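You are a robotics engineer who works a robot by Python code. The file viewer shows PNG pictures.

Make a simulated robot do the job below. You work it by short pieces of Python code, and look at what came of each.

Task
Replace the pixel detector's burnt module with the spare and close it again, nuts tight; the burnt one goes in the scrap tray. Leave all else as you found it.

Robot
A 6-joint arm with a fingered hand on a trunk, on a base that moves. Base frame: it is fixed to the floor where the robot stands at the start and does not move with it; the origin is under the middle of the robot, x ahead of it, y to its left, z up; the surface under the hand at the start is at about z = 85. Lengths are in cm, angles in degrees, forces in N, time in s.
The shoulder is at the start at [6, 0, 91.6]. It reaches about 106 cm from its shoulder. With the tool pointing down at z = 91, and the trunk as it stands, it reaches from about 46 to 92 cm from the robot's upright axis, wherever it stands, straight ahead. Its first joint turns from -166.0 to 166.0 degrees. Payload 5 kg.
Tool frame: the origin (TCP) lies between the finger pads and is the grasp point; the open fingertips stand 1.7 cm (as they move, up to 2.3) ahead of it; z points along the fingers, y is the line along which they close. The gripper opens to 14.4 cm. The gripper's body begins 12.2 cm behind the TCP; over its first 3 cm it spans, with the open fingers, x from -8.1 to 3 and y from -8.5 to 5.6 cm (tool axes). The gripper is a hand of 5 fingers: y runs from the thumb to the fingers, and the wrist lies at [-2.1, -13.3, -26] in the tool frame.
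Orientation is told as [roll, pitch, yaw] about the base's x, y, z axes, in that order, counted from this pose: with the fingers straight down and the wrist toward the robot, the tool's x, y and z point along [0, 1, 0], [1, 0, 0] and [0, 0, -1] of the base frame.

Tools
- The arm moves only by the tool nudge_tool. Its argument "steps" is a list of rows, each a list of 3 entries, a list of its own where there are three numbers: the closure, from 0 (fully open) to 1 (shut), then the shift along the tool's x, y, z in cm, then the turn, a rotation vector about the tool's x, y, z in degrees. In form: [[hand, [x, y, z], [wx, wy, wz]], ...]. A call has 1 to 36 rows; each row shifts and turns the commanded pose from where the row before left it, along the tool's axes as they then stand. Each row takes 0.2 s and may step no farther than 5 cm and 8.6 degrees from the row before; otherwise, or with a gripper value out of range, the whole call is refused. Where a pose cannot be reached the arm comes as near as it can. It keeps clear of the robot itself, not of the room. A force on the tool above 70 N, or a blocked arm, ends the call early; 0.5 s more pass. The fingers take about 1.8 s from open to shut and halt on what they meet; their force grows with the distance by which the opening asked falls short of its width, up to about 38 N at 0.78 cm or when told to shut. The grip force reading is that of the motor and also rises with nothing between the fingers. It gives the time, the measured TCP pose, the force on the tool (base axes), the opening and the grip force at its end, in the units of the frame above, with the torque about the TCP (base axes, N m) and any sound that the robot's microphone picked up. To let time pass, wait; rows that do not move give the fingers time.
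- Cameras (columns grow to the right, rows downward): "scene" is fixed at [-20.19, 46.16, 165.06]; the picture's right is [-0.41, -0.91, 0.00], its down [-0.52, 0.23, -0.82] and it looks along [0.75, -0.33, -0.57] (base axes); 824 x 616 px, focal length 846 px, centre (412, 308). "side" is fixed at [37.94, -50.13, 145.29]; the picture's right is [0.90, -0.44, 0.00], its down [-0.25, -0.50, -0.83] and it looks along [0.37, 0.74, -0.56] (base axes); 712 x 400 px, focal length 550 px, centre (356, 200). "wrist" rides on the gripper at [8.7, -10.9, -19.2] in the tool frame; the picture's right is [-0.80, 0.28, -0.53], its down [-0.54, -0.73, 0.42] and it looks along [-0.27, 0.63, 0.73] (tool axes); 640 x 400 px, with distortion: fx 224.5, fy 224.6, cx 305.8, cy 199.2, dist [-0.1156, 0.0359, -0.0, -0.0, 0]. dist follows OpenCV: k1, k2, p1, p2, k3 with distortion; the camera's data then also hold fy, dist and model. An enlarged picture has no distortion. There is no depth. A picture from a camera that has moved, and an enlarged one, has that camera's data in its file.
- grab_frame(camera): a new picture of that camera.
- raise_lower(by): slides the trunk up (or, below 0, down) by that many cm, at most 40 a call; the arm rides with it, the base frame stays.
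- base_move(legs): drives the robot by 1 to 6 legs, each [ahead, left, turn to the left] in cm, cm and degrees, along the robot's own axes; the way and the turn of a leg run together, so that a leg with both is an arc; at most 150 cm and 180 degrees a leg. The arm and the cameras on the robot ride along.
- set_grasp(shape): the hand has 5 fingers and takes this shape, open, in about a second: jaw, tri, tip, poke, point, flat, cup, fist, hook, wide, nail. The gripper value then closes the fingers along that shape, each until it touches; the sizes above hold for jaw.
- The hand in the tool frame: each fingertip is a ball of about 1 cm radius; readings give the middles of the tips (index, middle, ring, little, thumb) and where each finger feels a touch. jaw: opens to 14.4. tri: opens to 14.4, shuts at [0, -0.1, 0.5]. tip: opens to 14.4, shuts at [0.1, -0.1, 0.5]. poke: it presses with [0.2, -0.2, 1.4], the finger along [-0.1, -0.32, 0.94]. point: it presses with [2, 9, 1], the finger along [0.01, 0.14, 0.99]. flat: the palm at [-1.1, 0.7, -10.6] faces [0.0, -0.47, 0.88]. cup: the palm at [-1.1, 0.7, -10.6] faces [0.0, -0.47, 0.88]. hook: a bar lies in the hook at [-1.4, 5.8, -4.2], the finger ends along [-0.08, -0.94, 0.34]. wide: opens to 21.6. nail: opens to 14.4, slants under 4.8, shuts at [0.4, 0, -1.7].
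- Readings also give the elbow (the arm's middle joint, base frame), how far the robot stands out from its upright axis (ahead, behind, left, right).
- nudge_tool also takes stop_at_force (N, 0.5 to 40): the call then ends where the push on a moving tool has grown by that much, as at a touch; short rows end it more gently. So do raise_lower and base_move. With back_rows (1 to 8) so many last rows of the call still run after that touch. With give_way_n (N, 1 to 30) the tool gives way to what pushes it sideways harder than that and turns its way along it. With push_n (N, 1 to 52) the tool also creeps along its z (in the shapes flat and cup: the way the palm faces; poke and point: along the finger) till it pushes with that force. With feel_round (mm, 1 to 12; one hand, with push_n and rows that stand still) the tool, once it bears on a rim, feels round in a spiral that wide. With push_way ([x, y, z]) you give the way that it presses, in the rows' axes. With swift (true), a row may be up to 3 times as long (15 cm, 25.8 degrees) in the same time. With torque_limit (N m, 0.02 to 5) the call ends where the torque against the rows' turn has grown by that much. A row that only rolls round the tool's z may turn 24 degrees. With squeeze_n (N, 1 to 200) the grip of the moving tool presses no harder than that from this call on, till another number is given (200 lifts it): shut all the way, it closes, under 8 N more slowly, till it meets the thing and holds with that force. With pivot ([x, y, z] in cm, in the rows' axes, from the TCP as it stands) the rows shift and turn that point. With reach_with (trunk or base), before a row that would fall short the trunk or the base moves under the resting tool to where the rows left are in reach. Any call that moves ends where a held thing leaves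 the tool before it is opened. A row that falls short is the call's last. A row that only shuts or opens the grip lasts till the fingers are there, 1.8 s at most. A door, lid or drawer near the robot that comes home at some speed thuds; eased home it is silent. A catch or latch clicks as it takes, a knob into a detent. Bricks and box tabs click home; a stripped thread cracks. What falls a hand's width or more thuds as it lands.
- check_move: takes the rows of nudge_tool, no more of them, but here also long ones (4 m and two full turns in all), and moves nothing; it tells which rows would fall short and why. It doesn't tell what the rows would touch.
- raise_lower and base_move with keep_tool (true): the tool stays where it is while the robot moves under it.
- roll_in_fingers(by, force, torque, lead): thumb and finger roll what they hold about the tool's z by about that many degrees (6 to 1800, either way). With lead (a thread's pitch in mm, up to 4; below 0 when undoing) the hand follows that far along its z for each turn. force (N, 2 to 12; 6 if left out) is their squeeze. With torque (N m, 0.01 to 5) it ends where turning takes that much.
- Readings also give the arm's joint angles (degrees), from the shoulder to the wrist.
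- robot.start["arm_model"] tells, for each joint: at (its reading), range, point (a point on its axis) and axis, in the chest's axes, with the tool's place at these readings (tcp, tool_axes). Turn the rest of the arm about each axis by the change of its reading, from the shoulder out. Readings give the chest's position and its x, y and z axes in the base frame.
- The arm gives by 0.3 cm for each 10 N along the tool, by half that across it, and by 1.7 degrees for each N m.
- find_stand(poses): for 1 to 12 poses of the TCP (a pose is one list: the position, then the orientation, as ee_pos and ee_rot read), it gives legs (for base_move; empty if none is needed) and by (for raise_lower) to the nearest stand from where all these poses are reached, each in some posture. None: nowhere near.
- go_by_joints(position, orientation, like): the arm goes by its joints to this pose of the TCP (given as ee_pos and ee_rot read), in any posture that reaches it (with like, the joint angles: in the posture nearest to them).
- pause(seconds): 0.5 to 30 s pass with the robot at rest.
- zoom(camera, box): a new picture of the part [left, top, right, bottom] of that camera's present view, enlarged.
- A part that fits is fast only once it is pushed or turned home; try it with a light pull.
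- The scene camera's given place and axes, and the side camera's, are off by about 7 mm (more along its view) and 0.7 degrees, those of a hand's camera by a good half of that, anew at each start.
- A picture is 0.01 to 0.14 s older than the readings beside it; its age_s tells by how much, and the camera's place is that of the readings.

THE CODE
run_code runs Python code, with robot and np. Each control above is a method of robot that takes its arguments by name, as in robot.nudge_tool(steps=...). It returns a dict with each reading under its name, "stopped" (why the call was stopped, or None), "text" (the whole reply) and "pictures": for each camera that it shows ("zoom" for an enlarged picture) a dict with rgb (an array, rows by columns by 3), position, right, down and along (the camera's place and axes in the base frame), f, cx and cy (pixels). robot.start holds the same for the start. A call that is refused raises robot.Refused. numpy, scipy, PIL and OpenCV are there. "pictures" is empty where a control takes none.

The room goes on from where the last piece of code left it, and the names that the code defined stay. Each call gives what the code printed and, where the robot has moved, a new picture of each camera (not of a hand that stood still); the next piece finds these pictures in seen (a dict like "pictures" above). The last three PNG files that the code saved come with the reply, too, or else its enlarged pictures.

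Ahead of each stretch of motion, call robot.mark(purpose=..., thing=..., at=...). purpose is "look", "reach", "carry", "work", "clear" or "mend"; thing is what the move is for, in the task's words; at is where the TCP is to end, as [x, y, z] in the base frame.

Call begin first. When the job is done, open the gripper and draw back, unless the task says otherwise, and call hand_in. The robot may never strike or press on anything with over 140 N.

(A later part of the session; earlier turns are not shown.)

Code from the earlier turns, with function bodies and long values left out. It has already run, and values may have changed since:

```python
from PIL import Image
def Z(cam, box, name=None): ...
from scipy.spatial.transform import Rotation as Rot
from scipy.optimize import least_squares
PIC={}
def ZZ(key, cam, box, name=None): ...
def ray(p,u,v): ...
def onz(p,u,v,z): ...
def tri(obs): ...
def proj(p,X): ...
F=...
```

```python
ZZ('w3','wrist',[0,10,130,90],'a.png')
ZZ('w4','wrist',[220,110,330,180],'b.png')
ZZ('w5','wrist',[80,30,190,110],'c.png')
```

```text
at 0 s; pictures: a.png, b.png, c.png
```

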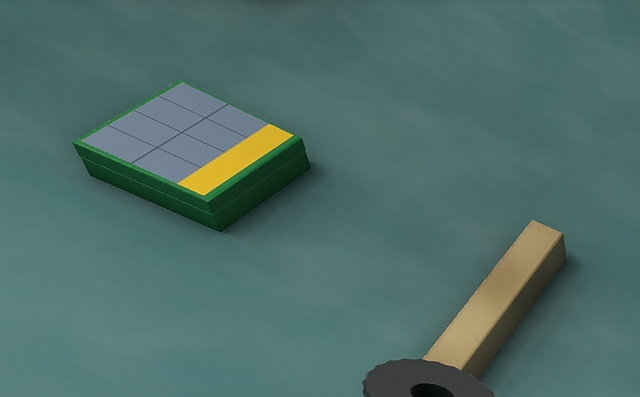

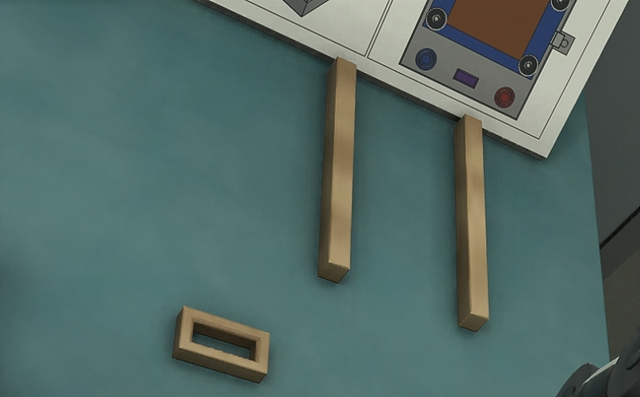

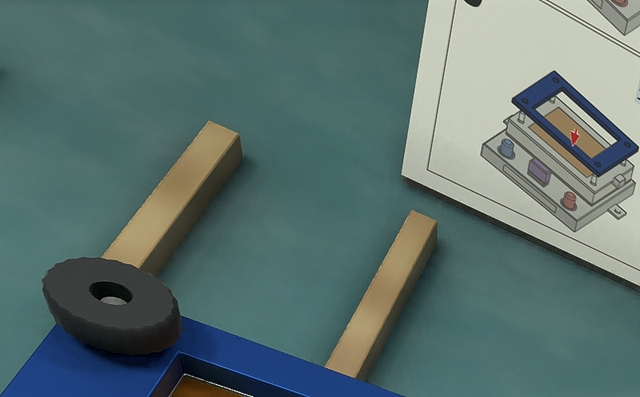

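```python
F.update({
'restBR':[('s6',480,452),('d3',154,258),('w4',270,333)],
'restFR':[('s6',535,484),('d3',120,290),('w4',267,374)],
'restFL':[('s6',441,544),('d3',39,241),('w4',179,348)],
'restBL':[('s6',387,513),('d3',74,212),('w4',183,306)],
'R1fl':[('s6',97,161),('d3',456,48),('w4',337,57)],
'R1fr':[('s6',123,148),('d3',479,58),('w4',356,64)],
'R1nl':[('s6',418,336),('d3',277,217),('w4',329,261)],
'R1nr':[('s6',442,322),('d3',300,229),('w4',350,268)],
'R1nlb':[('s6',418,370),('d3',277,238),('w4',318,276)],
'R2fl':[('s6',271,64),('d3',625,129),('w4',465,114)],
'R2fr':[('s6',296,53),('d3',649,141),('w4',482,121)],
'R2nl':[('s6',590,232),('d3',453,314),('w4',470,314)],
'R2nr':[('s6',613,218),('d3',479,328),('w4',489,320)],
'M1fl':[('s5',306,177),('w5',210,121)],
'M1fr':[('s5',335,160),('w5',240,135)],
'M2fl':[('s5',510,63),('w5',412,210)],
'M2fr':[('s5',538,47),('w5',437,221)],
'spC':[('s5',114,378),('w3',183,131)],
'spFL':[('s5',24,355),('w3',182,82)],
'spFR':[('s5',132,302),('w3',302,138)],
'spNR':[('s5',224,398),('w3',209,203)],
'spNL':[('s5',114,453),('w3',73,143)],
'labTL':[('s7',384,479),('d2',160,207)],
'labTR':[('s7',629,351),('d2',271,258)],
'labBR':[('s7',640,392),('d2',272,290)],
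'labBL':[('s7',397,522),('d2',162,238)],
})
CORR={'scene':np.zeros(6),'side':np.zeros(6),'wrist':np.zeros(6)}
def corr(p,c=None,extra=None):
    # camera correction, in the camera's own axes (right, down, along): shift cm, turn deg
    c=CORR[p['cam']] if c is None else c
    if extra is not None: c=c+extra
    A=np.array([p['right'],p['down'],p['along']],float).T
    U,_,Vt=np.linalg.svd(A); A=U@Vt
    B=A@Rot.from_rotvec(np.radians(c[3:])).as_matrix()
    q=dict(p); q['position']=np.array(p['position'],float)+A@c[:3]; q['right'],q['down'],q['along']=B.T
    return q
def C(k): return corr(PIC[k])
P3={}
def BA(extra_res=None, verbose=True, pose_sig=(0.03,0.06)):
    names=[k for k in F if len(F[k])>=2]
    X0=np.array([tri([(C(a),u,v) for a,u,v in F[k]])[0] for k in names])
    cams=['scene','side','wrist']
    used=sorted({a for k in names for a,_,_ in F[k]})
    poses=sorted({tuple(np.round(PIC[a]['position'],2)) for a in used if PIC[a]['cam']=='wrist'})
    pid={a:poses.index(tuple(np.round(PIC[a]['position'],2))) for a in used if PIC[a]['cam']=='wrist'}
    n0=18+6*len(poses)
    byp={a:[(i,u,v) for i,k in enumerate(names) for b,u,v in F[k] if b==a] for a in used}
    def res(x,split=False):
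        cs={c:x[6*i:6*i+6] for i,c in enumerate(cams)}
        X=x[n0:].reshape(-1,3); r=[]; d={}
        for a in used:
            ex=x[18+6*pid[a]:24+6*pid[a]] if a in pid else None
            q=corr(PIC[a],cs[PIC[a]['cam']],ex); o=np.array(byp[a])
            e=(proj(q,X[o[:,0].astype(int)])-o[:,1:])/1.0
            r.append(e.ravel()); d[a]=(o[:,0].astype(int),e)
        if split: return d
        for c,s in zip(cams,(1,1,0.55)):
            r.append(cs[c]/(s*np.array([.4,.4,.7,.4,.4,.4])))
        r.append((x[18:n0].reshape(-1,6)/np.array([pose_sig[0]]*3+[pose_sig[1]]*3)).ravel())
        if extra_res: r.append(np.array(extra_res(dict(zip(names,X)))))
        return np.concatenate(r)
    x0=np.concatenate([CORR[c] for c in cams]+[np.zeros(6*len(poses)),X0.ravel()])
    s=least_squares(res,x0,loss='soft_l1',f_scale=2.0)
    for i,c in enumerate(cams): CORR[c]=s.x[6*i:6*i+6]
    P3.update(dict(zip(names,s.x[n0:].reshape(-1,3))))
    cov=np.linalg.pinv(s.jac.T@s.jac); sd=np.sqrt(np.diag(cov))
    if verbose:
        for i,c in enumerate(cams): print(c,CORR[c],'+-',sd[6*i:6*i+6])
        print('poses',s.x[18:n0].reshape(-1,6))
        for a,(ii,e) in res(s.x,True).items():
            n=np.linalg.norm(e,axis=1); print(a,'rms %.2f'%np.sqrt((n**2).mean()),[(names[i],round(float(m),1)) for i,m in zip(ii,n) if m>2.5],end='; ')
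        print()
    return dict(zip(names,sd[n0:].reshape(-1,3)))
def level(X):
    r=[]
    for grp in (['nFL','nBL','nBR','nFR'],['R1fl','R1fr','R1nl','R1nr','R2fl','R2fr','R2nl','R2nr','M1fl','M1fr','M2fl','M2fr'],['spFL','spFR','spNR','spNL']):
        z=np.array([X[k][2] for k in grp]); r+=list((z-z.mean())/0.03)
    return r
sd=BA(level)
for k in P3: print(k,P3[k],sd[k])
```

```text
scene [ 0.184  0.169  0.137  0.038 -0.073  0.319] +- [0.292 0.266 0.596 0.11  0.15  0.121]
side [ 0.397 -0.017  0.108  0.331 -0.172  0.187] +- [0.351 0.266 0.405 0.129 0.237 0.139]
wrist [-0.055 -0.019 -0.326 -0.072 -0.084  0.22 ] +- [0.195 0.185 0.322 0.144 0.126 0.153]
poses [[-0.001 -0.    -0.002 -0.005 -0.006  0.015]]
d1 rms 0.50 []; d2 rms 0.66 []; d3 rms 0.76 []; s1 rms 0.32 []; s2 rms 0.30 []; s3 rms 0.44 []; s5 rms 0.51 []; s6 rms 0.77 []; s7 rms 0.39 []; w1 rms 0.75 []; w2 rms 0.81 []; w3 rms 0.68 []; w4 rms 0.82 []; w5 rms 0.49 []; 
nFL [53.363 21.002 93.571] [0.316 0.25  0.364]
nBL [61.72  24.323 93.576] [0.353 0.271 0.365]
nBR [66.885 11.276 93.575] [0.377 0.24  0.365]
nFR [58.481  7.973 93.581] [0.331 0.225 0.364]
red [53.479  7.075 89.96 ] [0.315 0.22  0.382]
blue [49.075 18.241 89.999] [0.306 0.239 0.383]
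baseFRt [52.732  3.573 87.545] [0.313 0.219 0.393]
baseFRb [52.743  3.545 84.906] [0.318 0.221 0.408]
baseFLt [46.15  20.258 87.52 ] [0.301 0.244 0.396]
frFR [57.628  6.231 91.976] [0.328 0.223 0.371]
frFL [51.521 21.656 92.05 ] [0.313 0.252 0.373]
boltR [63.801  6.615 85.661] [0.371 0.243 0.422]
tabR [63.472  7.603 92.35 ] [0.355 0.231 0.372]
tabL [56.72  24.717 92.356] [0.333 0.268 0.372]
gaskFR [57.621  6.253 87.706] [0.334 0.225 0.395]
restBR [74.624 -1.556 85.687] [0.422 0.249 0.41 ]
restFR [72.806 -2.273 85.648] [0.41  0.247 0.409]
restFL [71.519  1.028 85.639] [0.404 0.243 0.41 ]
restBL [73.346  1.732 85.61 ] [0.416 0.246 0.411]
R1fl [91.018  2.507 86.042] [0.531 0.276 0.416]
R1fr [91.374  1.591 86.051] [0.534 0.277 0.416]
R1nl [79.474 -2.061 86.065] [0.451 0.258 0.412]
R1nr [79.828 -2.942 86.064] [0.454 0.259 0.412]
R1nlb [79.524 -2.081 84.949] [0.454 0.258 0.417]
R2fl [93.627 -4.027 86.051] [0.55  0.285 0.416]
R2fr [93.933 -4.944 86.051] [0.553 0.287 0.416]
R2nl [82.044 -8.557 86.038] [0.468 0.272 0.412]
R2nr [82.415 -9.46  86.038] [0.47  0.274 0.411]
M1fl [76.575 35.019 86.039] [0.44  0.34  0.413]
M1fr [76.94  34.109 86.039] [0.441 0.336 0.413]
M2fl [79.145 28.494 86.046] [0.452 0.314 0.413]
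M2fr [79.487 27.579 86.062] [0.454 0.31  0.413]
spC [70.399 41.526 86.19 ] [0.412 0.365 0.413]
spFL [72.411 43.515 86.046] [0.424 0.378 0.413]
spFR [73.323 40.493 86.06 ] [0.427 0.363 0.413]
spNR [68.56  39.025 86.053] [0.401 0.35  0.412]
spNL [67.627 42.071 86.074] [0.399 0.365 0.412]
labTL [75.097 54.77  87.018] [0.513 0.448 0.465]
labTR [77.32  49.19  86.975] [0.512 0.416 0.456]
labBR [77.331 49.198 85.677] [0.515 0.417 0.464]
labBL [75.109 54.79  85.694] [0.516 0.449 0.473]
at 0 s; pictures: none, as the robot has not moved
```

```python
def detframe():
    global DC,YAW,ED,EL
    n={k:P3[k] for k in ['nFL','nBL','nBR','nFR']}
    DC=np.mean(list(n.values()),0)
    l=(n['nFL']+n['nBL']-n['nFR']-n['nBR'])/2; d=(n['nBL']+n['nBR']-n['nFL']-n['nFR'])/2
    a1=np.arctan2(-l[0],l[1]); a2=np.arctan2(d[1],d[0])
    YAW=np.degrees((a1*196+a2*81)/277)
    ED=np.array([np.cos(np.radians(YAW)),np.sin(np.radians(YAW)),0]); EL=np.array([-ED[1],ED[0],0])
    print('DC',DC,'yaw',YAW,'len',np.linalg.norm(l),np.linalg.norm(d))
def toD(X): X=np.array(X); return np.array([(X-DC)@ED,(X-DC)@EL,X[2]])
def frD(d,l,z): X=DC+d*ED+l*EL; X[2]=z; return X
detframe()
for k in P3: print(k,toD(P3[k]))
print('left sticks')
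for uv in [(373,88),(413,65),(682,384),(724,359),(74,256),(117,232),(375,577),(419,548)]:
    X=onz(C('s4'),*uv,86.05); print(X,toD(X))
print('mid near')
for uv in [(579,390),(609,371)]:
    X=onz(C('s5'),*uv,86.05); print(X,toD(X))
print('tray')
for uv in [(55,245),(430,64),(686,290),(300,496)]:
    X=onz(C('s7'),*uv,87.3); print(X,toD(X))
# heights along the front left corner of the stack
def onvert(p,u,v,XY):
    o,d=ray(p,u,v); t=((np.array(XY[:2])-o[:2])@d[:2])/(d[:2]@d[:2]); return (o+t*d)
for uv in [(436,411),(437,441),(439,459),(443,547),(444,561)]:
    print(onvert(C('s1'),*uv,P3['frFL']))
print('table', [toD(onz(corr(dict(robot.start['pictures']['scene'],cam='scene')),*uv,84.95)) for uv in [(628,349),(430,245),(232,364),(428,266),(165,314),(0,487),(0,383),(310,612)]])
```

```text
DC [60.113 16.144 93.576] yaw 21.535029191472955 len 14.015219314847824 9.011107878568158
nFL [-4.495  6.997 93.571]
nBL [ 4.498  7.018 93.576]
nBR [ 4.513 -7.014 93.575]
nFR [-4.516 -7.002 93.581]
red [-9.5   -6.001 89.96 ]
blue [-9.497  6.003 89.999]
baseFRt [-11.48   -8.984  87.545]
baseFRb [-11.48   -9.014  84.906]
baseFLt [-11.478   8.953  87.52 ]
frFR [-5.95  -8.309 91.976]
frFL [-5.968  8.281 92.05 ]
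boltR [ -0.067 -10.217  85.661]
tabR [-0.01  -9.178 92.35 ]
tabL [-0.008  9.22  92.356]
gaskFR [-5.948 -8.285 87.706]
restBR [  7.002 -21.791  85.687]
restFR [  5.047 -21.79   85.648]
restFL [  5.062 -18.247  85.639]
restBL [  7.019 -18.263  85.61 ]
R1fl [ 23.742 -24.03   86.042]
R1fr [ 23.738 -25.012  86.051]
R1nl [ 11.327 -24.041  86.065]
R1nr [ 11.333 -24.99   86.064]
R1nlb [ 11.367 -24.078  84.949]
R2fl [ 23.771 -31.065  86.051]
R2fr [ 23.719 -32.03   86.051]
R2nl [ 11.333 -31.027  86.038]
R2nr [ 11.347 -32.003  86.038]
M1fl [22.242 11.515 86.039]
M1fr [22.248 10.534 86.039]
M2fl [22.237  4.502 86.046]
M2fr [22.22   3.525 86.062]
spC [18.886 19.834 86.19 ]
spFL [21.487 20.946 86.046]
spFR [21.226 17.8   86.06 ]
spNR [16.257 18.183 86.053]
spNL [16.507 21.359 86.074]
labTL [28.117 30.429 87.018]
labTR [28.137 24.423 86.975]
labBR [28.149 24.427 85.677]
labBL [28.135 30.444 85.694]
left sticks
[69.461 48.905 86.05 ] [20.722 27.043 86.05 ]
[69.835 47.991 86.05 ] [20.734 26.056 86.05 ]
[57.957 44.352 86.05 ] [ 8.349 27.03  86.05 ]
[58.288 43.426 86.05 ] [ 8.317 26.047 86.05 ]
[66.904 55.431 86.05 ] [20.739 34.052 86.05 ]
[67.256 54.523 86.05 ] [20.732 33.078 86.05 ]
[55.369 50.87  86.05 ] [ 8.334 34.044 86.05 ]
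[55.762 49.962 86.05 ] [ 8.367 33.055 86.05 ]
mid near
[65.009 30.448 86.05 ] [ 9.805 11.509 86.05 ]
[65.388 29.525 86.05 ] [ 9.819 10.511 86.05 ]
tray
[86.379 61.028 87.3  ] [40.908 32.11  87.3  ]
[89.901 52.219 87.3  ] [40.951 22.623 87.3  ]
[78.548 47.672 87.3  ] [28.721 22.561 87.3  ]
[74.943 56.494 87.3  ] [28.607 32.09  87.3  ]
[51.52  21.652 92.045]
[51.525 21.667 91.2  ]
[51.518 21.648 90.686]
[51.526 21.669 88.146]
[51.524 21.666 87.734]
table [array([-14.982, -39.557,  84.95 ]), array([ 28.549, -41.21 ,  84.95 ]), array([25.921,  5.098, 84.95 ]), array([ 23.784, -35.654,  84.95 ]), array([44.635,  4.98 , 84.95 ]), array([26.558, 40.437, 84.95 ]), array([46.822, 31.499, 84.95 ]), array([-15.853,  24.791,  84.95 ])]
at 0 s; pictures: none, as the robot has not moved
```

```python
R0=np.array([[0,1,0],[1,0,0],[0,0,-1.]]).T
def Rm(rpy): return Rot.from_euler('xyz',rpy,degrees=True).as_matrix()@R0
def rpy(R): return Rot.from_matrix(R@R0.T).as_euler('xyz',degrees=True)
S={'p':np.array(robot.start['ee_pos'],float),'R':Rm(robot.start['ee_rot']),'h':0.0,'r':robot.start}
LOG=[]
def show(r,full=False):
    S['r']=r; LOG.append({k:v for k,v in r.items() if k!='pictures'})
    if full: print(r['text']); return
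    known=('clock','ee_pos','ee_rot','force','torque','opening','grip_force','shape','fingertips','joint angles','elbow','trunk travel','robot x','stands out','chest')
    print('t',r['clock'],'pos',r['ee_pos'],'D',toD(r['ee_pos']),'rot',r['ee_rot'],'F',r['force'],'T',r['torque'],'open',r['opening'],'grip',r['grip_force'],'stopped',r['stopped'])
    for l in r['text'].split('\n'):
        if not l.startswith(known): print('   |',l)
def sync():
    S['p']=np.array(S['r']['ee_pos'],float); S['R']=Rm(S['r']['ee_rot'])
def rows_from(poses):
    p,R=S['p'].copy(),S['R'].copy(); rows=[]
    for q,Q,h in poses:
        rows.append([float(np.clip(h,0,1)),[float(x) for x in R.T@(q-p)],[float(x) for x in np.degrees(Rot.from_matrix(R.T@Q).as_rotvec())]])
        p,R=q,Q
    return rows
def plan(wps,v=4.0,w=7.0,acc=1.5,blend=2.0,vend=None):
    # wps: list of (pos, rpy or None, closure or None); a flowing path with rounded corners and eased ends
    from scipy.ndimage import gaussian_filter1d
    P=[S['p']];Q=[S['R']];H=[S['h']]
    for p,o,h in wps:
        P.append(np.array(p,float) if p is not None else P[-1]); Q.append(Q[-1] if o is None else (Rm(o) if np.ndim(o)==1 else o)); H.append(H[-1] if h is None else h)
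    rv=[np.zeros(3)]+[Rot.from_matrix(q@Q[0].T).as_rotvec(degrees=True) for q in Q[1:]]
    K=np.array([np.r_[p,r,h] for p,r,h in zip(P,rv,H)])
    L=[max(np.linalg.norm(K[i+1,:3]-K[i,:3]),np.linalg.norm(K[i+1,3:6]-K[i,3:6])*v/w,abs(K[i+1,6]-K[i,6])*v/0.11,1e-3) for i in range(len(K)-1)]
    s=np.r_[0,np.cumsum(L)]; ds=0.05; n=max(int(s[-1]/ds),2)+1; ss=np.linspace(0,s[-1],n)
    D=np.stack([np.interp(ss,s,K[:,j]) for j in range(7)],1)
    if len(wps)>1 and blend>0:
        m=min(int(4*blend/2/ds),n-1); E=np.concatenate([2*D[0]-D[m:0:-1],D,2*D[-1]-D[-2:-m-2:-1]])
        D=gaussian_filter1d(E,blend/2/ds,axis=0,mode='nearest',truncate=max(m*ds/(blend/2),0.1))[m:m+n]; D[0]=K[0]; D[-1]=K[-1]
    a2=acc if vend is None else vend
    vel=np.minimum(v,np.minimum(np.sqrt(2*acc*(ss+0.01)),np.sqrt(2*a2*(s[-1]-ss+0.01))))
    t=np.r_[0,np.cumsum(np.diff(ss)*2/(vel[1:]+vel[:-1]))]; N=max(int(np.ceil(t[-1])),1)
    tt=np.linspace(0,t[-1],N+1)[1:]
    O=np.stack([np.interp(tt,t,D[:,j]) for j in range(7)],1)
    return [(o[:3],Rot.from_rotvec(o[3:6],degrees=True).as_matrix()@Q[0],o[6]) for o in O]
def run(poses,quiet=False,**kw):
    while poses:
        part,poses=poses[:36],poses[36:]
        r=robot.nudge_tool(steps=rows_from(part),**kw)
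        S['p'],S['R'],S['h']=part[-1][0].copy(),part[-1][1].copy(),float(part[-1][2])
        if quiet and not r['stopped']: S['r']=r
        else: show(r)
        if r['stopped'] or 'push_n' in kw or 'give_way_n' in kw: sync()
        if r['stopped']: break
    return r
def go(wps,v=4.0,w=7.0,acc=1.5,blend=2.0,vend=None,hold=0,**kw):
    ps=plan(wps,v,w,acc,blend,vend); return run(ps+[ps[-1]]*hold,**kw)
def chk(wps,**kw):
    ps=plan(wps,**kw); print(len(ps),'rows:',robot.check_move(steps=rows_from(ps[:36]))['text'])
def mark(p,t,at): robot.mark(purpose=p,thing=t,at=[float(x) for x in at])
def tips(r=None):
    r=r or S['r']; return np.array(r['ee_pos'])+np.array(r['fingertips'])@Rm(r['ee_rot']).T
O0=[0,0,YAW]
for nm,(d,l,z) in dict(FR=(-4.5,-7,93.6),BR=(4.5,-7,93.6),BL=(4.5,7,93.6),FL=(-4.5,7,93.6),tbl=(-9,-15,86.6),L=(14.5,31,88),tray=(34,27,88)).items():
    print(nm,end=' '); chk([(frD(d,l,z+8),O0,None),(frD(d,l,z),None,None)])
mark('reach','front right nut',frD(-4.5,-7,93.6))
r=robot.set_grasp(shape='tip'); show(r,True)
```

```text
FR 9 rows: every row is in reach
fingertips at the last pose, as now bent (base frame): [[65.6, 11.9, 93.2], [66.6, 9.6, 93.1], [67.6, 7.5, 93.7], [68.1, 5.3, 96.3], [50.7, 5.0, 93.4]]
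BR 11 rows: every row is in reach
fingertips at the last pose, as now bent (base frame): [[74.0, 15.2, 93.2], [75.0, 12.9, 93.1], [75.9, 10.8, 93.7], [76.5, 8.6, 96.3], [59.1, 8.3, 93.4]]
BL 13 rows: every row is in reach
fingertips at the last pose, as now bent (base frame): [[68.9, 28.2, 93.2], [69.9, 25.9, 93.1], [70.8, 23.8, 93.7], [71.3, 21.7, 96.3], [53.9, 21.4, 93.4]]
FL 12 rows: every row is in reach
fingertips at the last pose, as now bent (base frame): [[60.5, 24.9, 93.2], [61.5, 22.6, 93.1], [62.4, 20.5, 93.7], [62.9, 18.3, 96.3], [45.5, 18.0, 93.4]]
tbl 8 rows: every row is in reach
fingertips at the last pose, as now bent (base frame): [[64.4, 2.8, 86.2], [65.4, 0.5, 86.1], [66.3, -1.6, 86.7], [66.8, -3.8, 89.3], [49.4, -4.1, 86.4]]
L 20 rows: every row is in reach
fingertips at the last pose, as now bent (base frame): [[69.3, 54.2, 87.7], [70.4, 51.9, 87.6], [71.3, 49.8, 88.2], [71.8, 47.6, 90.8], [54.4, 47.3, 87.9]]
tray 22 rows: would fall short: row 16, 17, 18, 19 (row 16: the arm is stretched; short by 0.5 cm and 0.0 degrees; no clear posture reaches the last pose from here; it does with the base 7.1 cm ahead and 7.1 to the left and the trunk moved by 15.0; it does with the tool turned by [28.0, -12.0, 0.0] degrees about the base axes; with reach_with the robot looks for a place from which the rows are in reach)
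fingertips at the last pose, as now bent (base frame): [[89.0, 57.6, 87.7], [90.0, 55.3, 87.6], [90.9, 53.2, 88.2], [91.4, 51.1, 90.8], [74.0, 50.8, 87.9]]
clock: 0.9
ee_pos: [52.92, -8.36, 103.79]
ee_rot: [0.0, 0.0, -0.1]
force: [0.4, -0.5, -0.5]
torque: [0.0, 0.0, -0.02]
opening: 14.0
grip_force: 0.1
shape: tip
fingertips: [[0.07, 7.6, 0.63], [-1.23, -0.45, -6.04], [-3.77, -1.08, -7.67], [-5.19, -1.34, -8.12], [-0.01, -8.33, 0.29]]
joint angles: [17.2, -16.0, 0.0, 107.0, -4.4, 63.2, -38.5]
elbow: [0.31, 1.85, 126.54]
trunk travel left (down, up): [-32.5, 26.5]
robot x, y, heading: [0.21, 0.1, -0.0]
stands out: [61.8, 31.9, 31.9, 31.9]
chest position: [-0.05, 0.04, 91.53]
chest axes: [[1.0, 0.0, -0.0003], [0.0, 1.0, -0.0002], [0.0003, 0.0002, 1.0]]
at 1 s; pictures: scene, wrist, side
```

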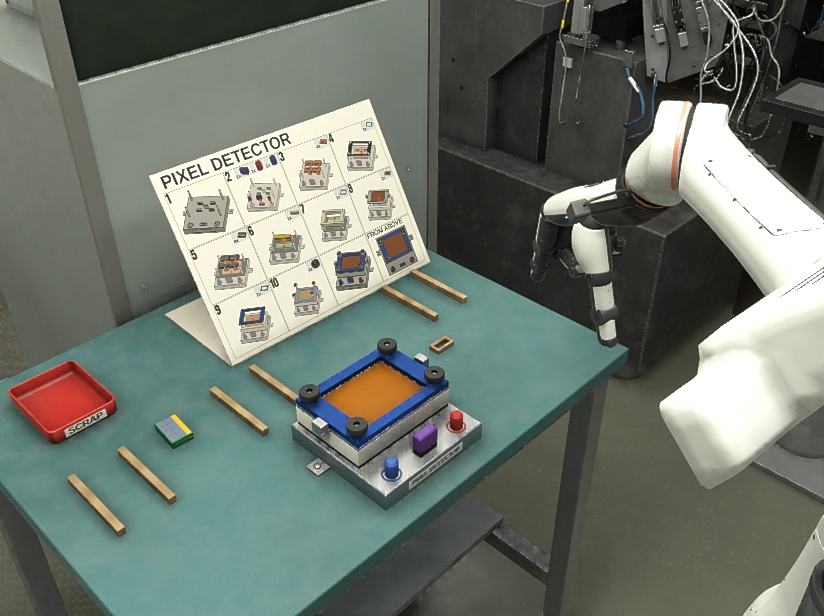

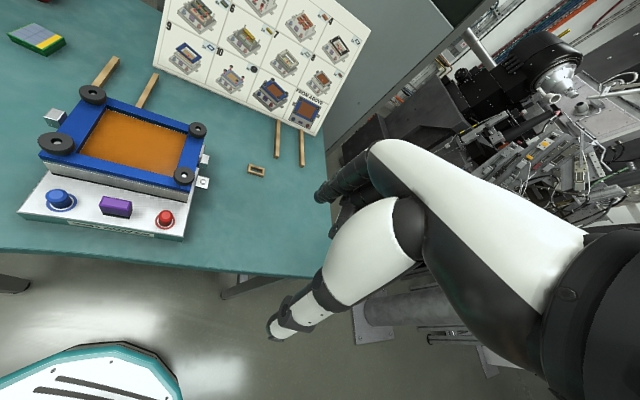

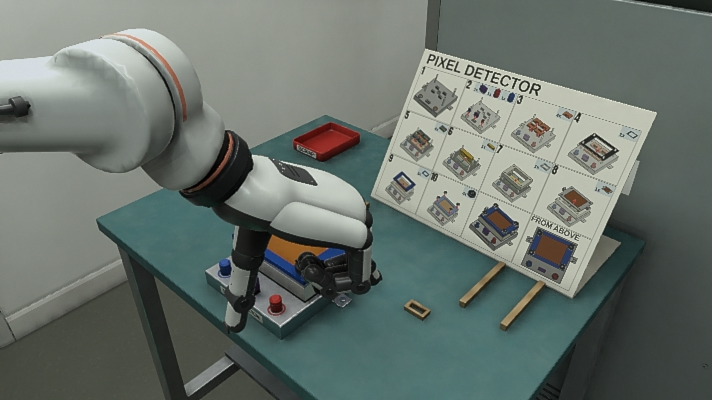

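```python
go([(frD(-4.5,-7,99.0),O0,0.68)],hold=1)
print(S['r']['fingertips'], S['r']['joint angles'])
ZZ('w6','wrist',[200,150,400,300],'a.png')
ZZ('w7','wrist',[20,60,280,300],'b.png')
ZZ('s8','scene',[350,270,520,400],'c.png')
```

```text
t 3.9 pos [58.54, 7.99, 99.26] D [-4.456 -7.007 99.26 ] rot [0.1, 0.1, 21.5] F [-0.3, -0.2, -0.2] T [-0.01, 0.02, 0.01] open 4.42 grip 0.0 stopped None
   | joints allow a turn about the tool's z of: [140.0, -100.0]
[[0.01, 3.31, 0.59], [-1.18, -0.51, -6.73], [-3.52, -1.03, -7.86], [-5.17, -1.22, -8.77], [-0.01, -3.38, 0.41]] [-1.6, -6.7, 0.0, 104.8, 1.3, 55.8, -42.0]
at 4 s; pictures: scene, wrist, side, a.png, b.png, c.png
```

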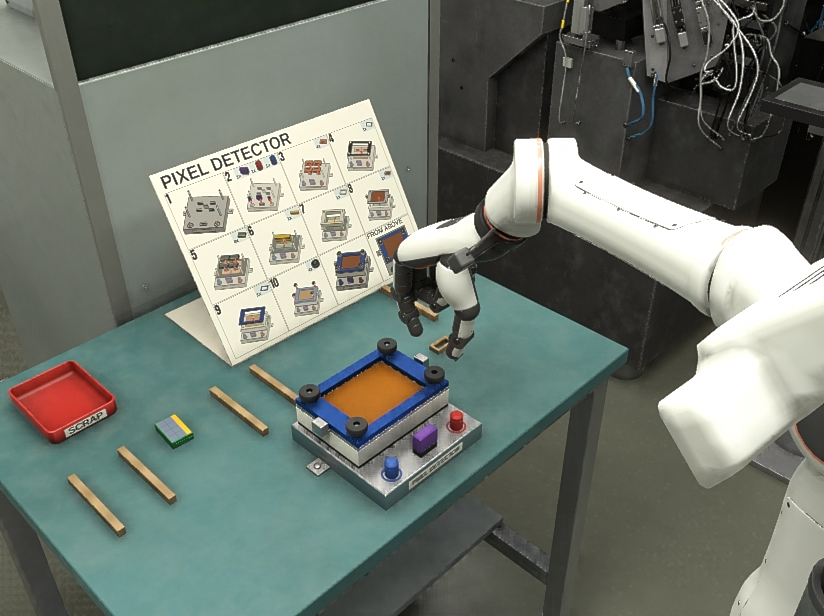

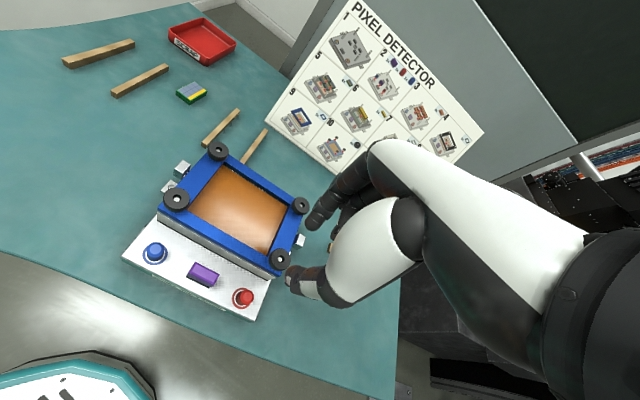

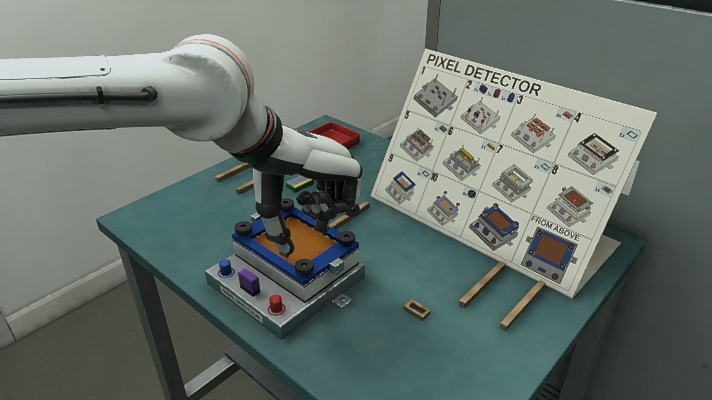

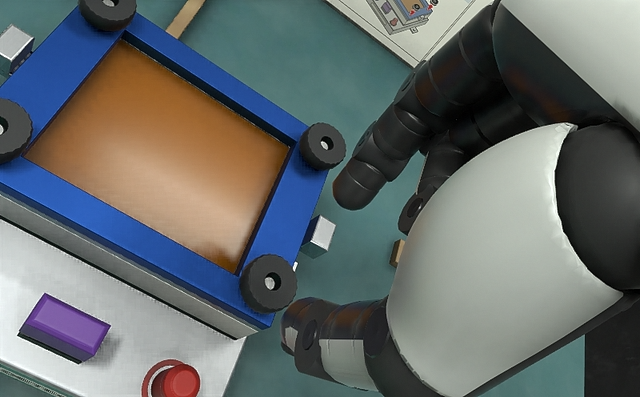

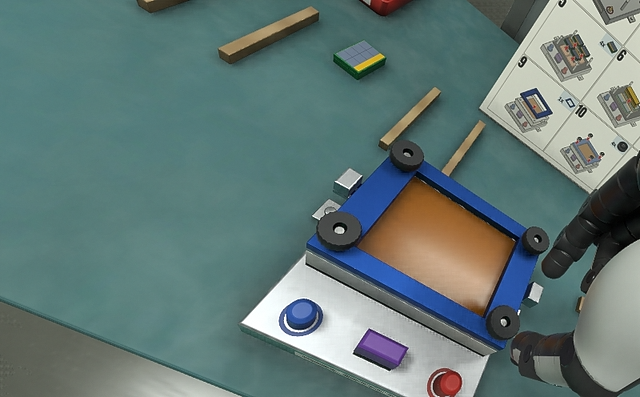

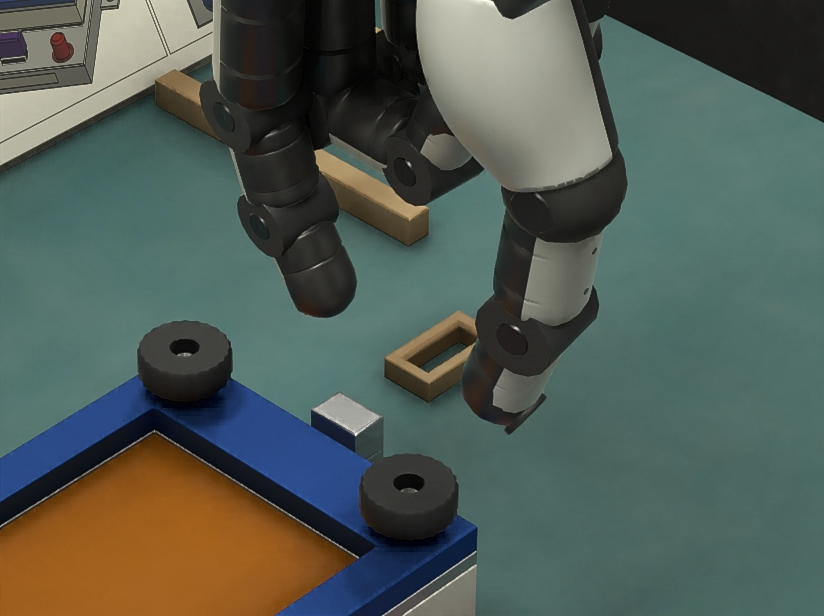

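```python
ZZ('w8','wrist',[215,190,345,320],'a.png')
ZZ('w9','wrist',[110,135,250,275],'b.png')
ZZ('w10','wrist',[110,20,280,170],'c.png')
```

```text
at 4 s; pictures: a.png, b.png, c.png
```

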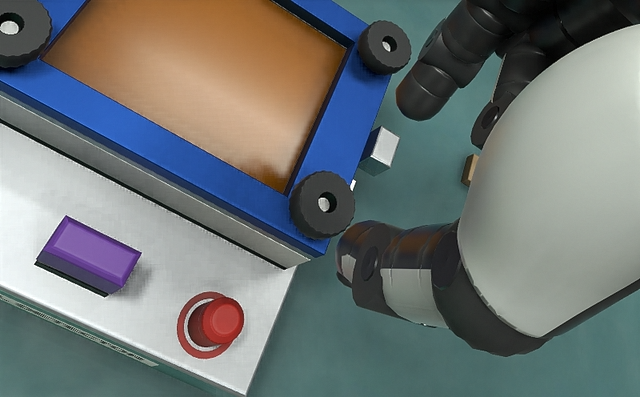

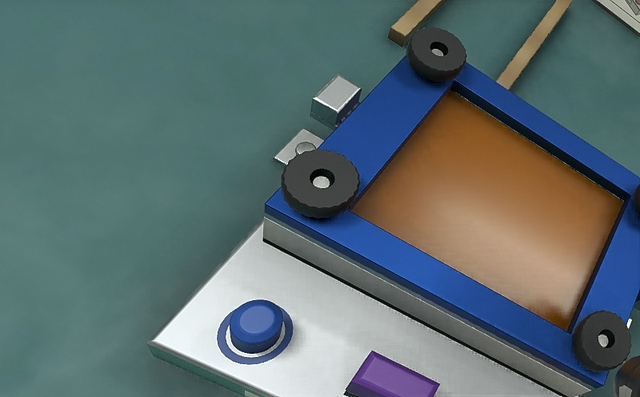

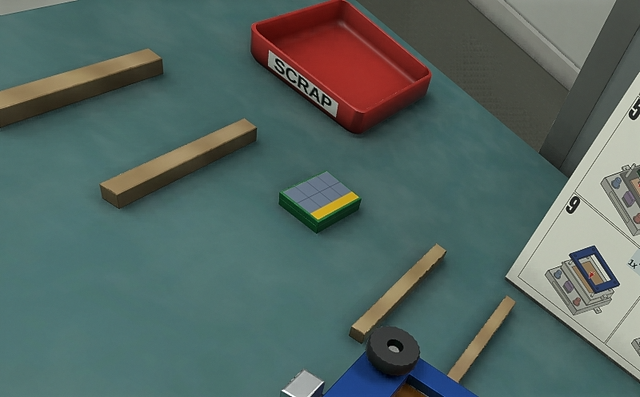

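```python
ZZ('d4','side',[200,195,375,293],'a.png')
ZZ('d5','side',[205,140,380,238],'b.png')
ZZ('d6','side',[200,245,375,343],'c.png')
```

```text
at 4 s; pictures: a.png, b.png, c.png
```

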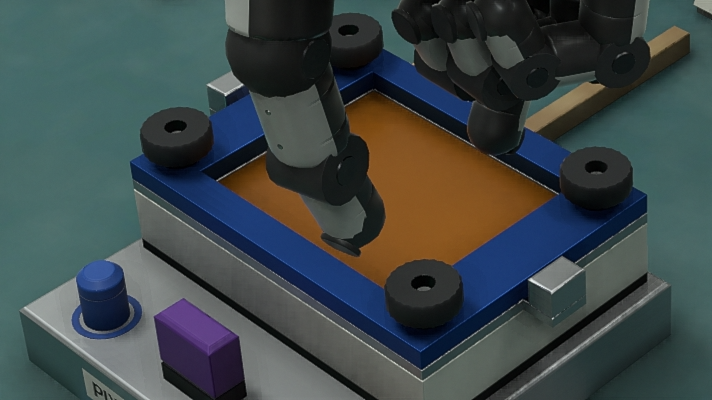

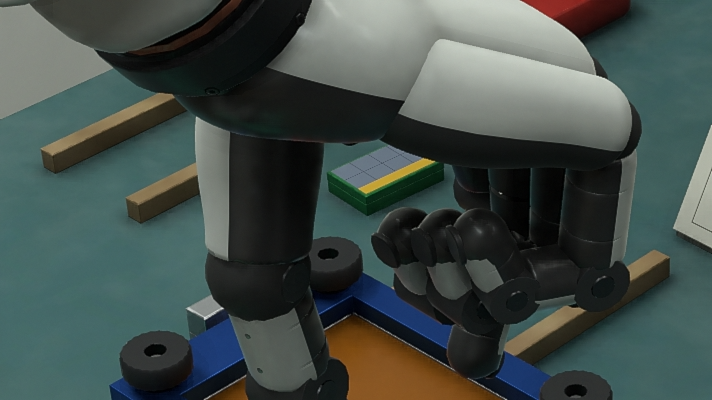

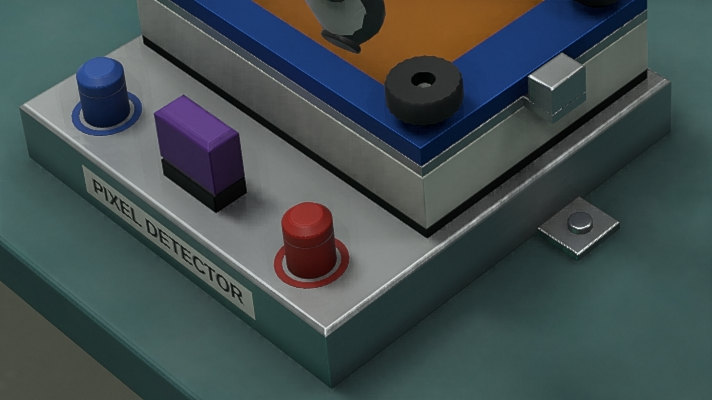

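```python
def add(pic,**o):
    for k,(u,v) in o.items():
        F.setdefault(k,[]); F[k]=[x for x in F[k] if x[0]!=pic]+[(pic,u,v)]
add('w8',nFR=(327,202.5),nBR=(389.5,43),nFL=(9.5,24),red=(226,320),baseFRt=(247,395))
add('w9',nFL=(322.5,178.5),nBL=(438.5,49),nFR=(606.5,339.5),blue=(256,319),baseFLt=(148,343),frFL=(265,205),tabL=(335,94))
add('w10',labTL=(269,52),labTR=(338,102),labBR=(336,116),labBL=(268,66),spNL=(279,194),spFL=(327,171),spFR=(361,198),spNR=(318,221),M1fl=(437,243),M1fr=(447,250),M2fl=(506,295),M2fr=(515,301),nBL=(395.5,345.5))
add('d4',nFL=(176,126),nBL=(349,30),nBR=(595.5,166),nFR=(423,282.5),blue=(98,271),frFL=(132,160),frFR=(422,355),baseFLt=(20,309))
add('d5',spNL=(328,173),spNR=(368,197),M2fr=(670,257))
sd=BA(level); detframe()
for k in ['nFL','nFR','nBL','nBR','baseFRb','spC']: print(k,P3[k],sd[k])
T=tips()
for k in ['w8','s8','d4']: print(k,proj(C(k),T[[0,4]]), 'px per cm',C(k)['f']/((T[0]-C(k)['position'])@C(k)['along']))
from PIL import ImageDraw
def overlay(k,pts=(),balls=(),lines=(),name='a.png',crop=None,sc=1):
    q=C(k); im=Image.fromarray(q['rgb']); x0=y0=0
    if crop: im=im.crop(crop); x0,y0=crop[:2]
    im=im.resize((im.width*sc,im.height*sc),Image.BICUBIC); d=ImageDraw.Draw(im)
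    f=lambda X:(proj(q,X)-[x0,y0]+0.5)*sc-0.5
    for X in pts:
        u,v=f(X); d.line([u-4,v,u+4,v],fill=(255,0,255)); d.line([u,v-4,u,v+4],fill=(255,0,255))
    for X,r in balls:
        u,v=f(X); rr=sc*r*q['f']/((X-q['position'])@q['along']); d.ellipse([u-rr,v-rr,u+rr,v+rr],outline=(255,255,0))
    for L in lines:
        d.line([tuple(f(X)) for X in L],fill=(255,0,255))
    im.save(name)
for k,n in zip(['w8','s8','d4'],'abc'): overlay(k,balls=[(T[0],1),(T[4],1)],name=n+'.png')
```

```text
scene [ 0.175  0.276  0.014  0.053 -0.061  0.279] +- [0.225 0.23  0.392 0.095 0.142 0.107]
side [ 0.477  0.045  0.036  0.285 -0.18   0.155] +- [0.312 0.248 0.334 0.096 0.152 0.114]
wrist [ 0.012 -0.014 -0.302 -0.138 -0.121  0.168] +- [0.161 0.148 0.263 0.126 0.113 0.128]
poses [[-0.008  0.008  0.006  0.002 -0.002 -0.007]
 [ 0.008 -0.008 -0.008 -0.012 -0.006  0.019]]
d1 rms 0.48 []; d2 rms 0.94 []; d3 rms 0.76 []; d4 rms 1.06 []; d5 rms 1.07 []; s1 rms 0.45 []; s2 rms 0.54 []; s3 rms 0.88 []; s5 rms 0.59 []; s6 rms 0.75 []; s7 rms 0.44 []; w1 rms 0.94 []; w10 rms 1.20 []; w2 rms 0.79 []; w3 rms 0.74 []; w4 rms 0.85 []; w5 rms 0.47 []; w8 rms 1.69 [('baseFRt', 3.6)]; w9 rms 0.88 []; 
DC [60.137 16.121 93.434] yaw 21.56607611931154 len 14.04770151227775 9.033603891435042
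nFL [53.364 20.991 93.432] [0.239 0.163 0.331]
nFR [58.514  7.919 93.43 ] [0.261 0.164 0.33 ]
nBL [61.754 24.318 93.431] [0.281 0.184 0.333]
nBR [66.917 11.256 93.445] [0.304 0.179 0.333]
baseFRb [52.774  3.478 84.732] [0.24  0.163 0.367]
spC [70.413 41.554 86.034] [0.339 0.258 0.373]
w8 [[414.85   95.99 ]
 [364.058 254.81 ]] px per cm 25.191713327909323
s8 [[321.69  284.208]
 [500.797 380.936]] px per cm 35.93385243305082
d4 [[482.783 121.218]
 [339.903 205.034]] px per cm 28.361453110311142
at 4 s; pictures: a.png, b.png, c.png
```

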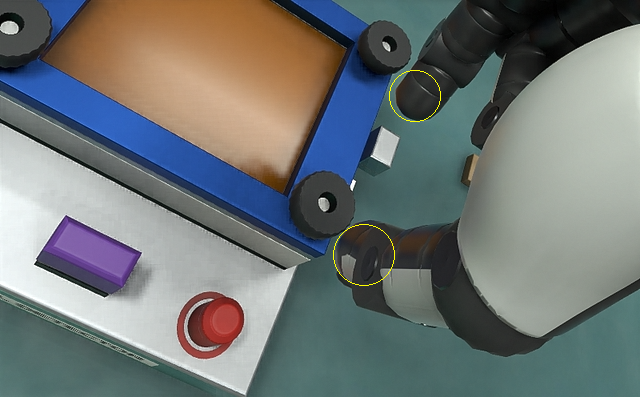

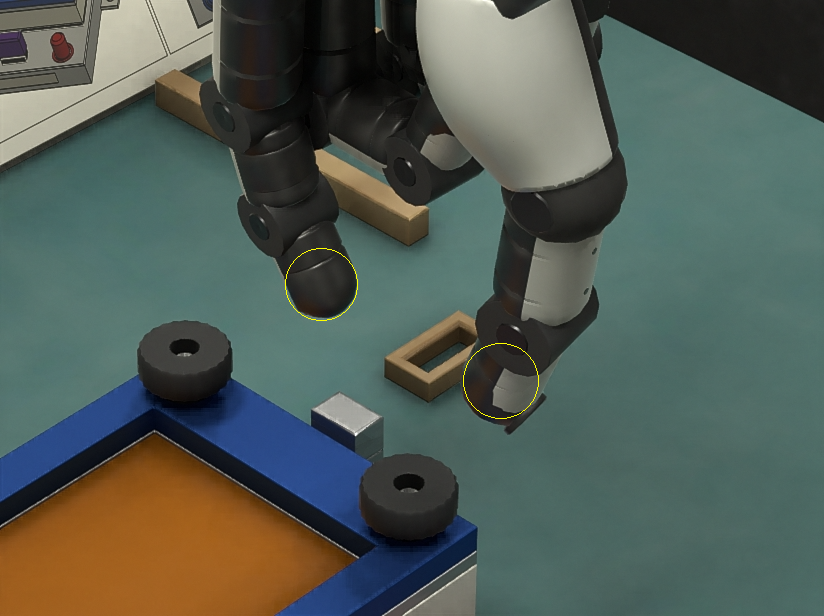

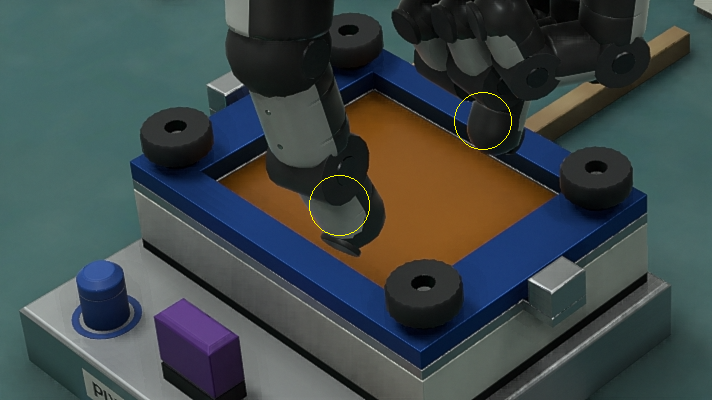

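```python
KNOWN={}
KNOWN['ix1']=(T[0],0.06)
add('w8',ix1=(419,98.5)); add('s8',ix1=(323.5,285)); add('d4',ix1=(494,128))
F['baseFRt']=[x for x in F['baseFRt'] if x[0]!='w8']
def extra(X):
    r=level(X)
    for k,(P,s) in KNOWN.items(): r+=list((X[k]-P)/s)
    return r
sd=BA(extra); detframe()
for k in ['nFL','nFR','nBL','nBR','baseFRb','spC','ix1','frFL']: print(k,P3[k],sd[k])
print(T[0])
for k,n in zip(['w8','s8','d4'],'abc'): overlay(k,balls=[(T[0],0.92),(T[4],1)],name=n+'.png')
```

```text
scene [ 0.319  0.169  0.198  0.009 -0.154  0.219] +- [0.216 0.181 0.326 0.089 0.116 0.091]
side [ 0.205 -0.139  0.426  0.314 -0.271  0.107] +- [0.175 0.141 0.24  0.091 0.126 0.099]
wrist [-0.102 -0.053 -0.528 -0.058 -0.197  0.103] +- [0.079 0.076 0.095 0.11  0.102 0.108]
poses [[-0.01   0.015  0.001 -0.016 -0.01  -0.009]
 [ 0.008 -0.016 -0.004  0.012 -0.003  0.017]]
d1 rms 0.52 []; d2 rms 0.92 []; d3 rms 0.76 []; d4 rms 1.01 []; d5 rms 1.06 []; s1 rms 0.42 []; s2 rms 0.51 []; s3 rms 0.67 []; s5 rms 0.59 []; s6 rms 0.75 []; s7 rms 0.43 []; s8 rms 0.24 []; w1 rms 0.91 []; w10 rms 1.21 []; w2 rms 0.83 []; w3 rms 0.74 []; w4 rms 0.83 []; w5 rms 0.48 []; w8 rms 0.52 []; w9 rms 0.88 []; 
DC [59.829 16.255 93.749] yaw 21.661320756529207 len 13.957400990424746 8.976503577030952
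nFL [53.093 21.081 93.747] [0.07  0.07  0.074]
nFR [58.229  8.101 93.744] [0.066 0.062 0.072]
nBL [61.424 24.406 93.746] [0.08  0.078 0.075]
nBR [66.571 11.434 93.761] [0.08  0.069 0.075]
baseFRb [52.527  3.673 85.103] [0.074 0.067 0.091]
spC [70.    41.566 86.391] [0.12  0.128 0.102]
ix1 [61.626  9.19  98.662] [0.058 0.058 0.058]
frFL [51.27  21.724 92.227] [0.073 0.072 0.078]
[61.615  9.213 98.664]
at 4 s; pictures: a.png, b.png, c.png
```

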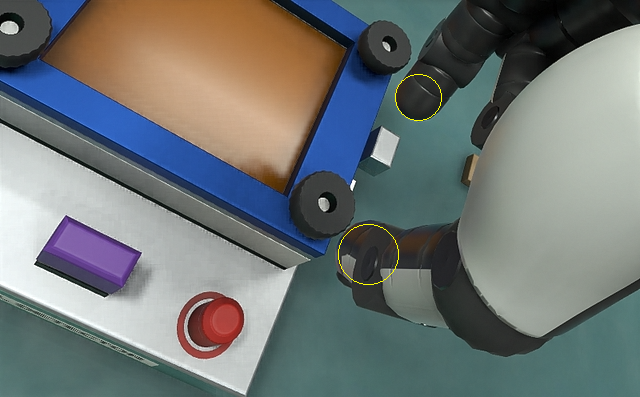

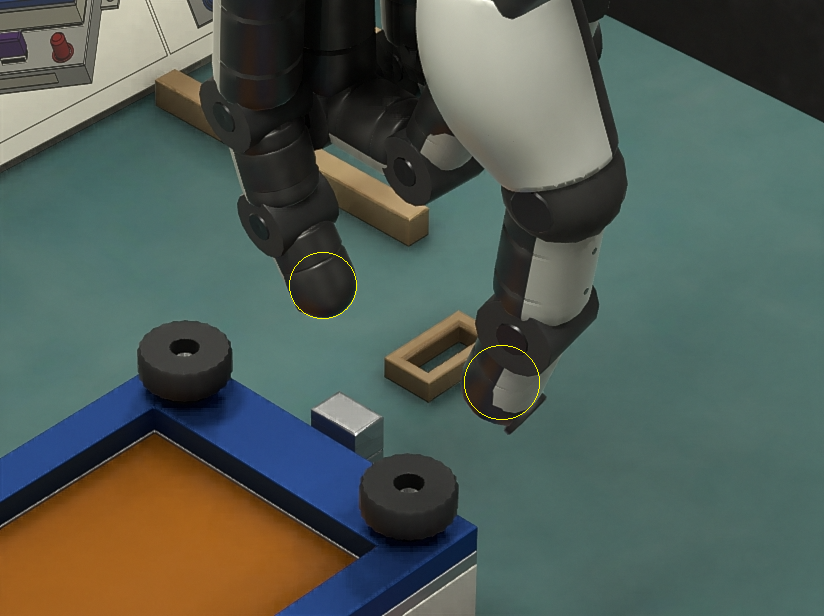

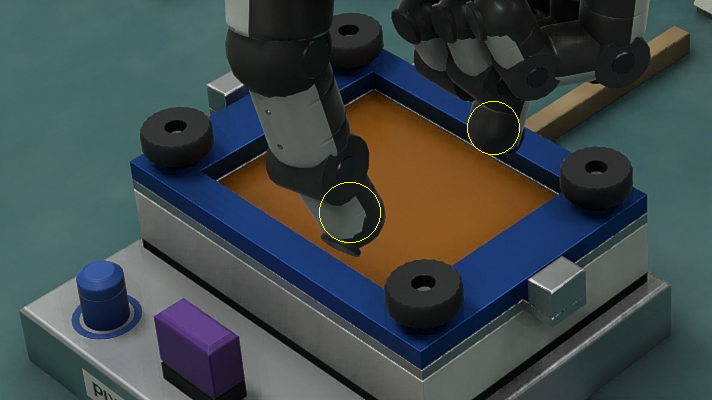

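```python
def extra(X):
    r=level(X)
    for k,(P,s) in KNOWN.items(): r+=list((X[k]-P)/s)
    for a,b,L in (('nFL','nFR',14),('nBL','nBR',14),('nFL','nBL',9),('nFR','nBR',9)): r.append((np.linalg.norm(X[a]-X[b])-L)/0.02)
    return r
KNOWN['ix1']=(T[0],0.1)
sd=BA(extra); detframe(); O0=[0,0,YAW]
sync()
go([(frD(-4.5,-7,93.9),O0,0.68)],v=2.5,acc=1.0,vend=0.4,hold=2)
ZZ('w11','wrist',[245,205,365,285],'a.png')
ZZ('s9','scene',[370,320,507,423],'b.png')
ZZ('d7','side',[245,225,365,293],'c.png')
```

```text
scene [ 0.309  0.143 -0.025  0.009 -0.145  0.232] +- [0.214 0.185 0.178 0.089 0.119 0.094]
side [ 0.251 -0.123  0.235  0.319 -0.252  0.114] +- [0.179 0.153 0.16  0.092 0.128 0.101]
wrist [-0.055 -0.049 -0.546 -0.063 -0.189  0.121] +- [0.093 0.093 0.103 0.112 0.103 0.111]
poses [[-0.004  0.019  0.    -0.017 -0.004 -0.01 ]
 [ 0.003 -0.02  -0.003  0.013 -0.009  0.019]]
d1 rms 0.52 []; d2 rms 0.92 []; d3 rms 0.76 []; d4 rms 1.01 []; d5 rms 1.05 []; s1 rms 0.41 []; s2 rms 0.49 []; s3 rms 0.67 []; s5 rms 0.59 []; s6 rms 0.75 []; s7 rms 0.42 []; s8 rms 0.30 []; w1 rms 0.91 []; w10 rms 1.21 []; w2 rms 0.83 []; w3 rms 0.74 []; w4 rms 0.82 []; w5 rms 0.49 []; w8 rms 0.52 []; w9 rms 0.89 []; 
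DC [59.879 16.241 93.719] yaw 21.639775802457095 len 13.99669430957236 8.999968448974752
t 5.7 pos [58.18, 8.05, 93.9] D [-4.6   -6.987 93.9  ] rot [0.0, -0.2, 21.4] F [1.4, -1.1, 3.3] T [0.04, 0.0, -0.03] open 4.65 grip 0.1 stopped None
   | mean force: [0.63, -1.31, 3.19]
   | joints allow a turn about the tool's z of: [160.0, -100.0]
at 6 s; pictures: scene, wrist, side, a.png, b.png, c.png
```

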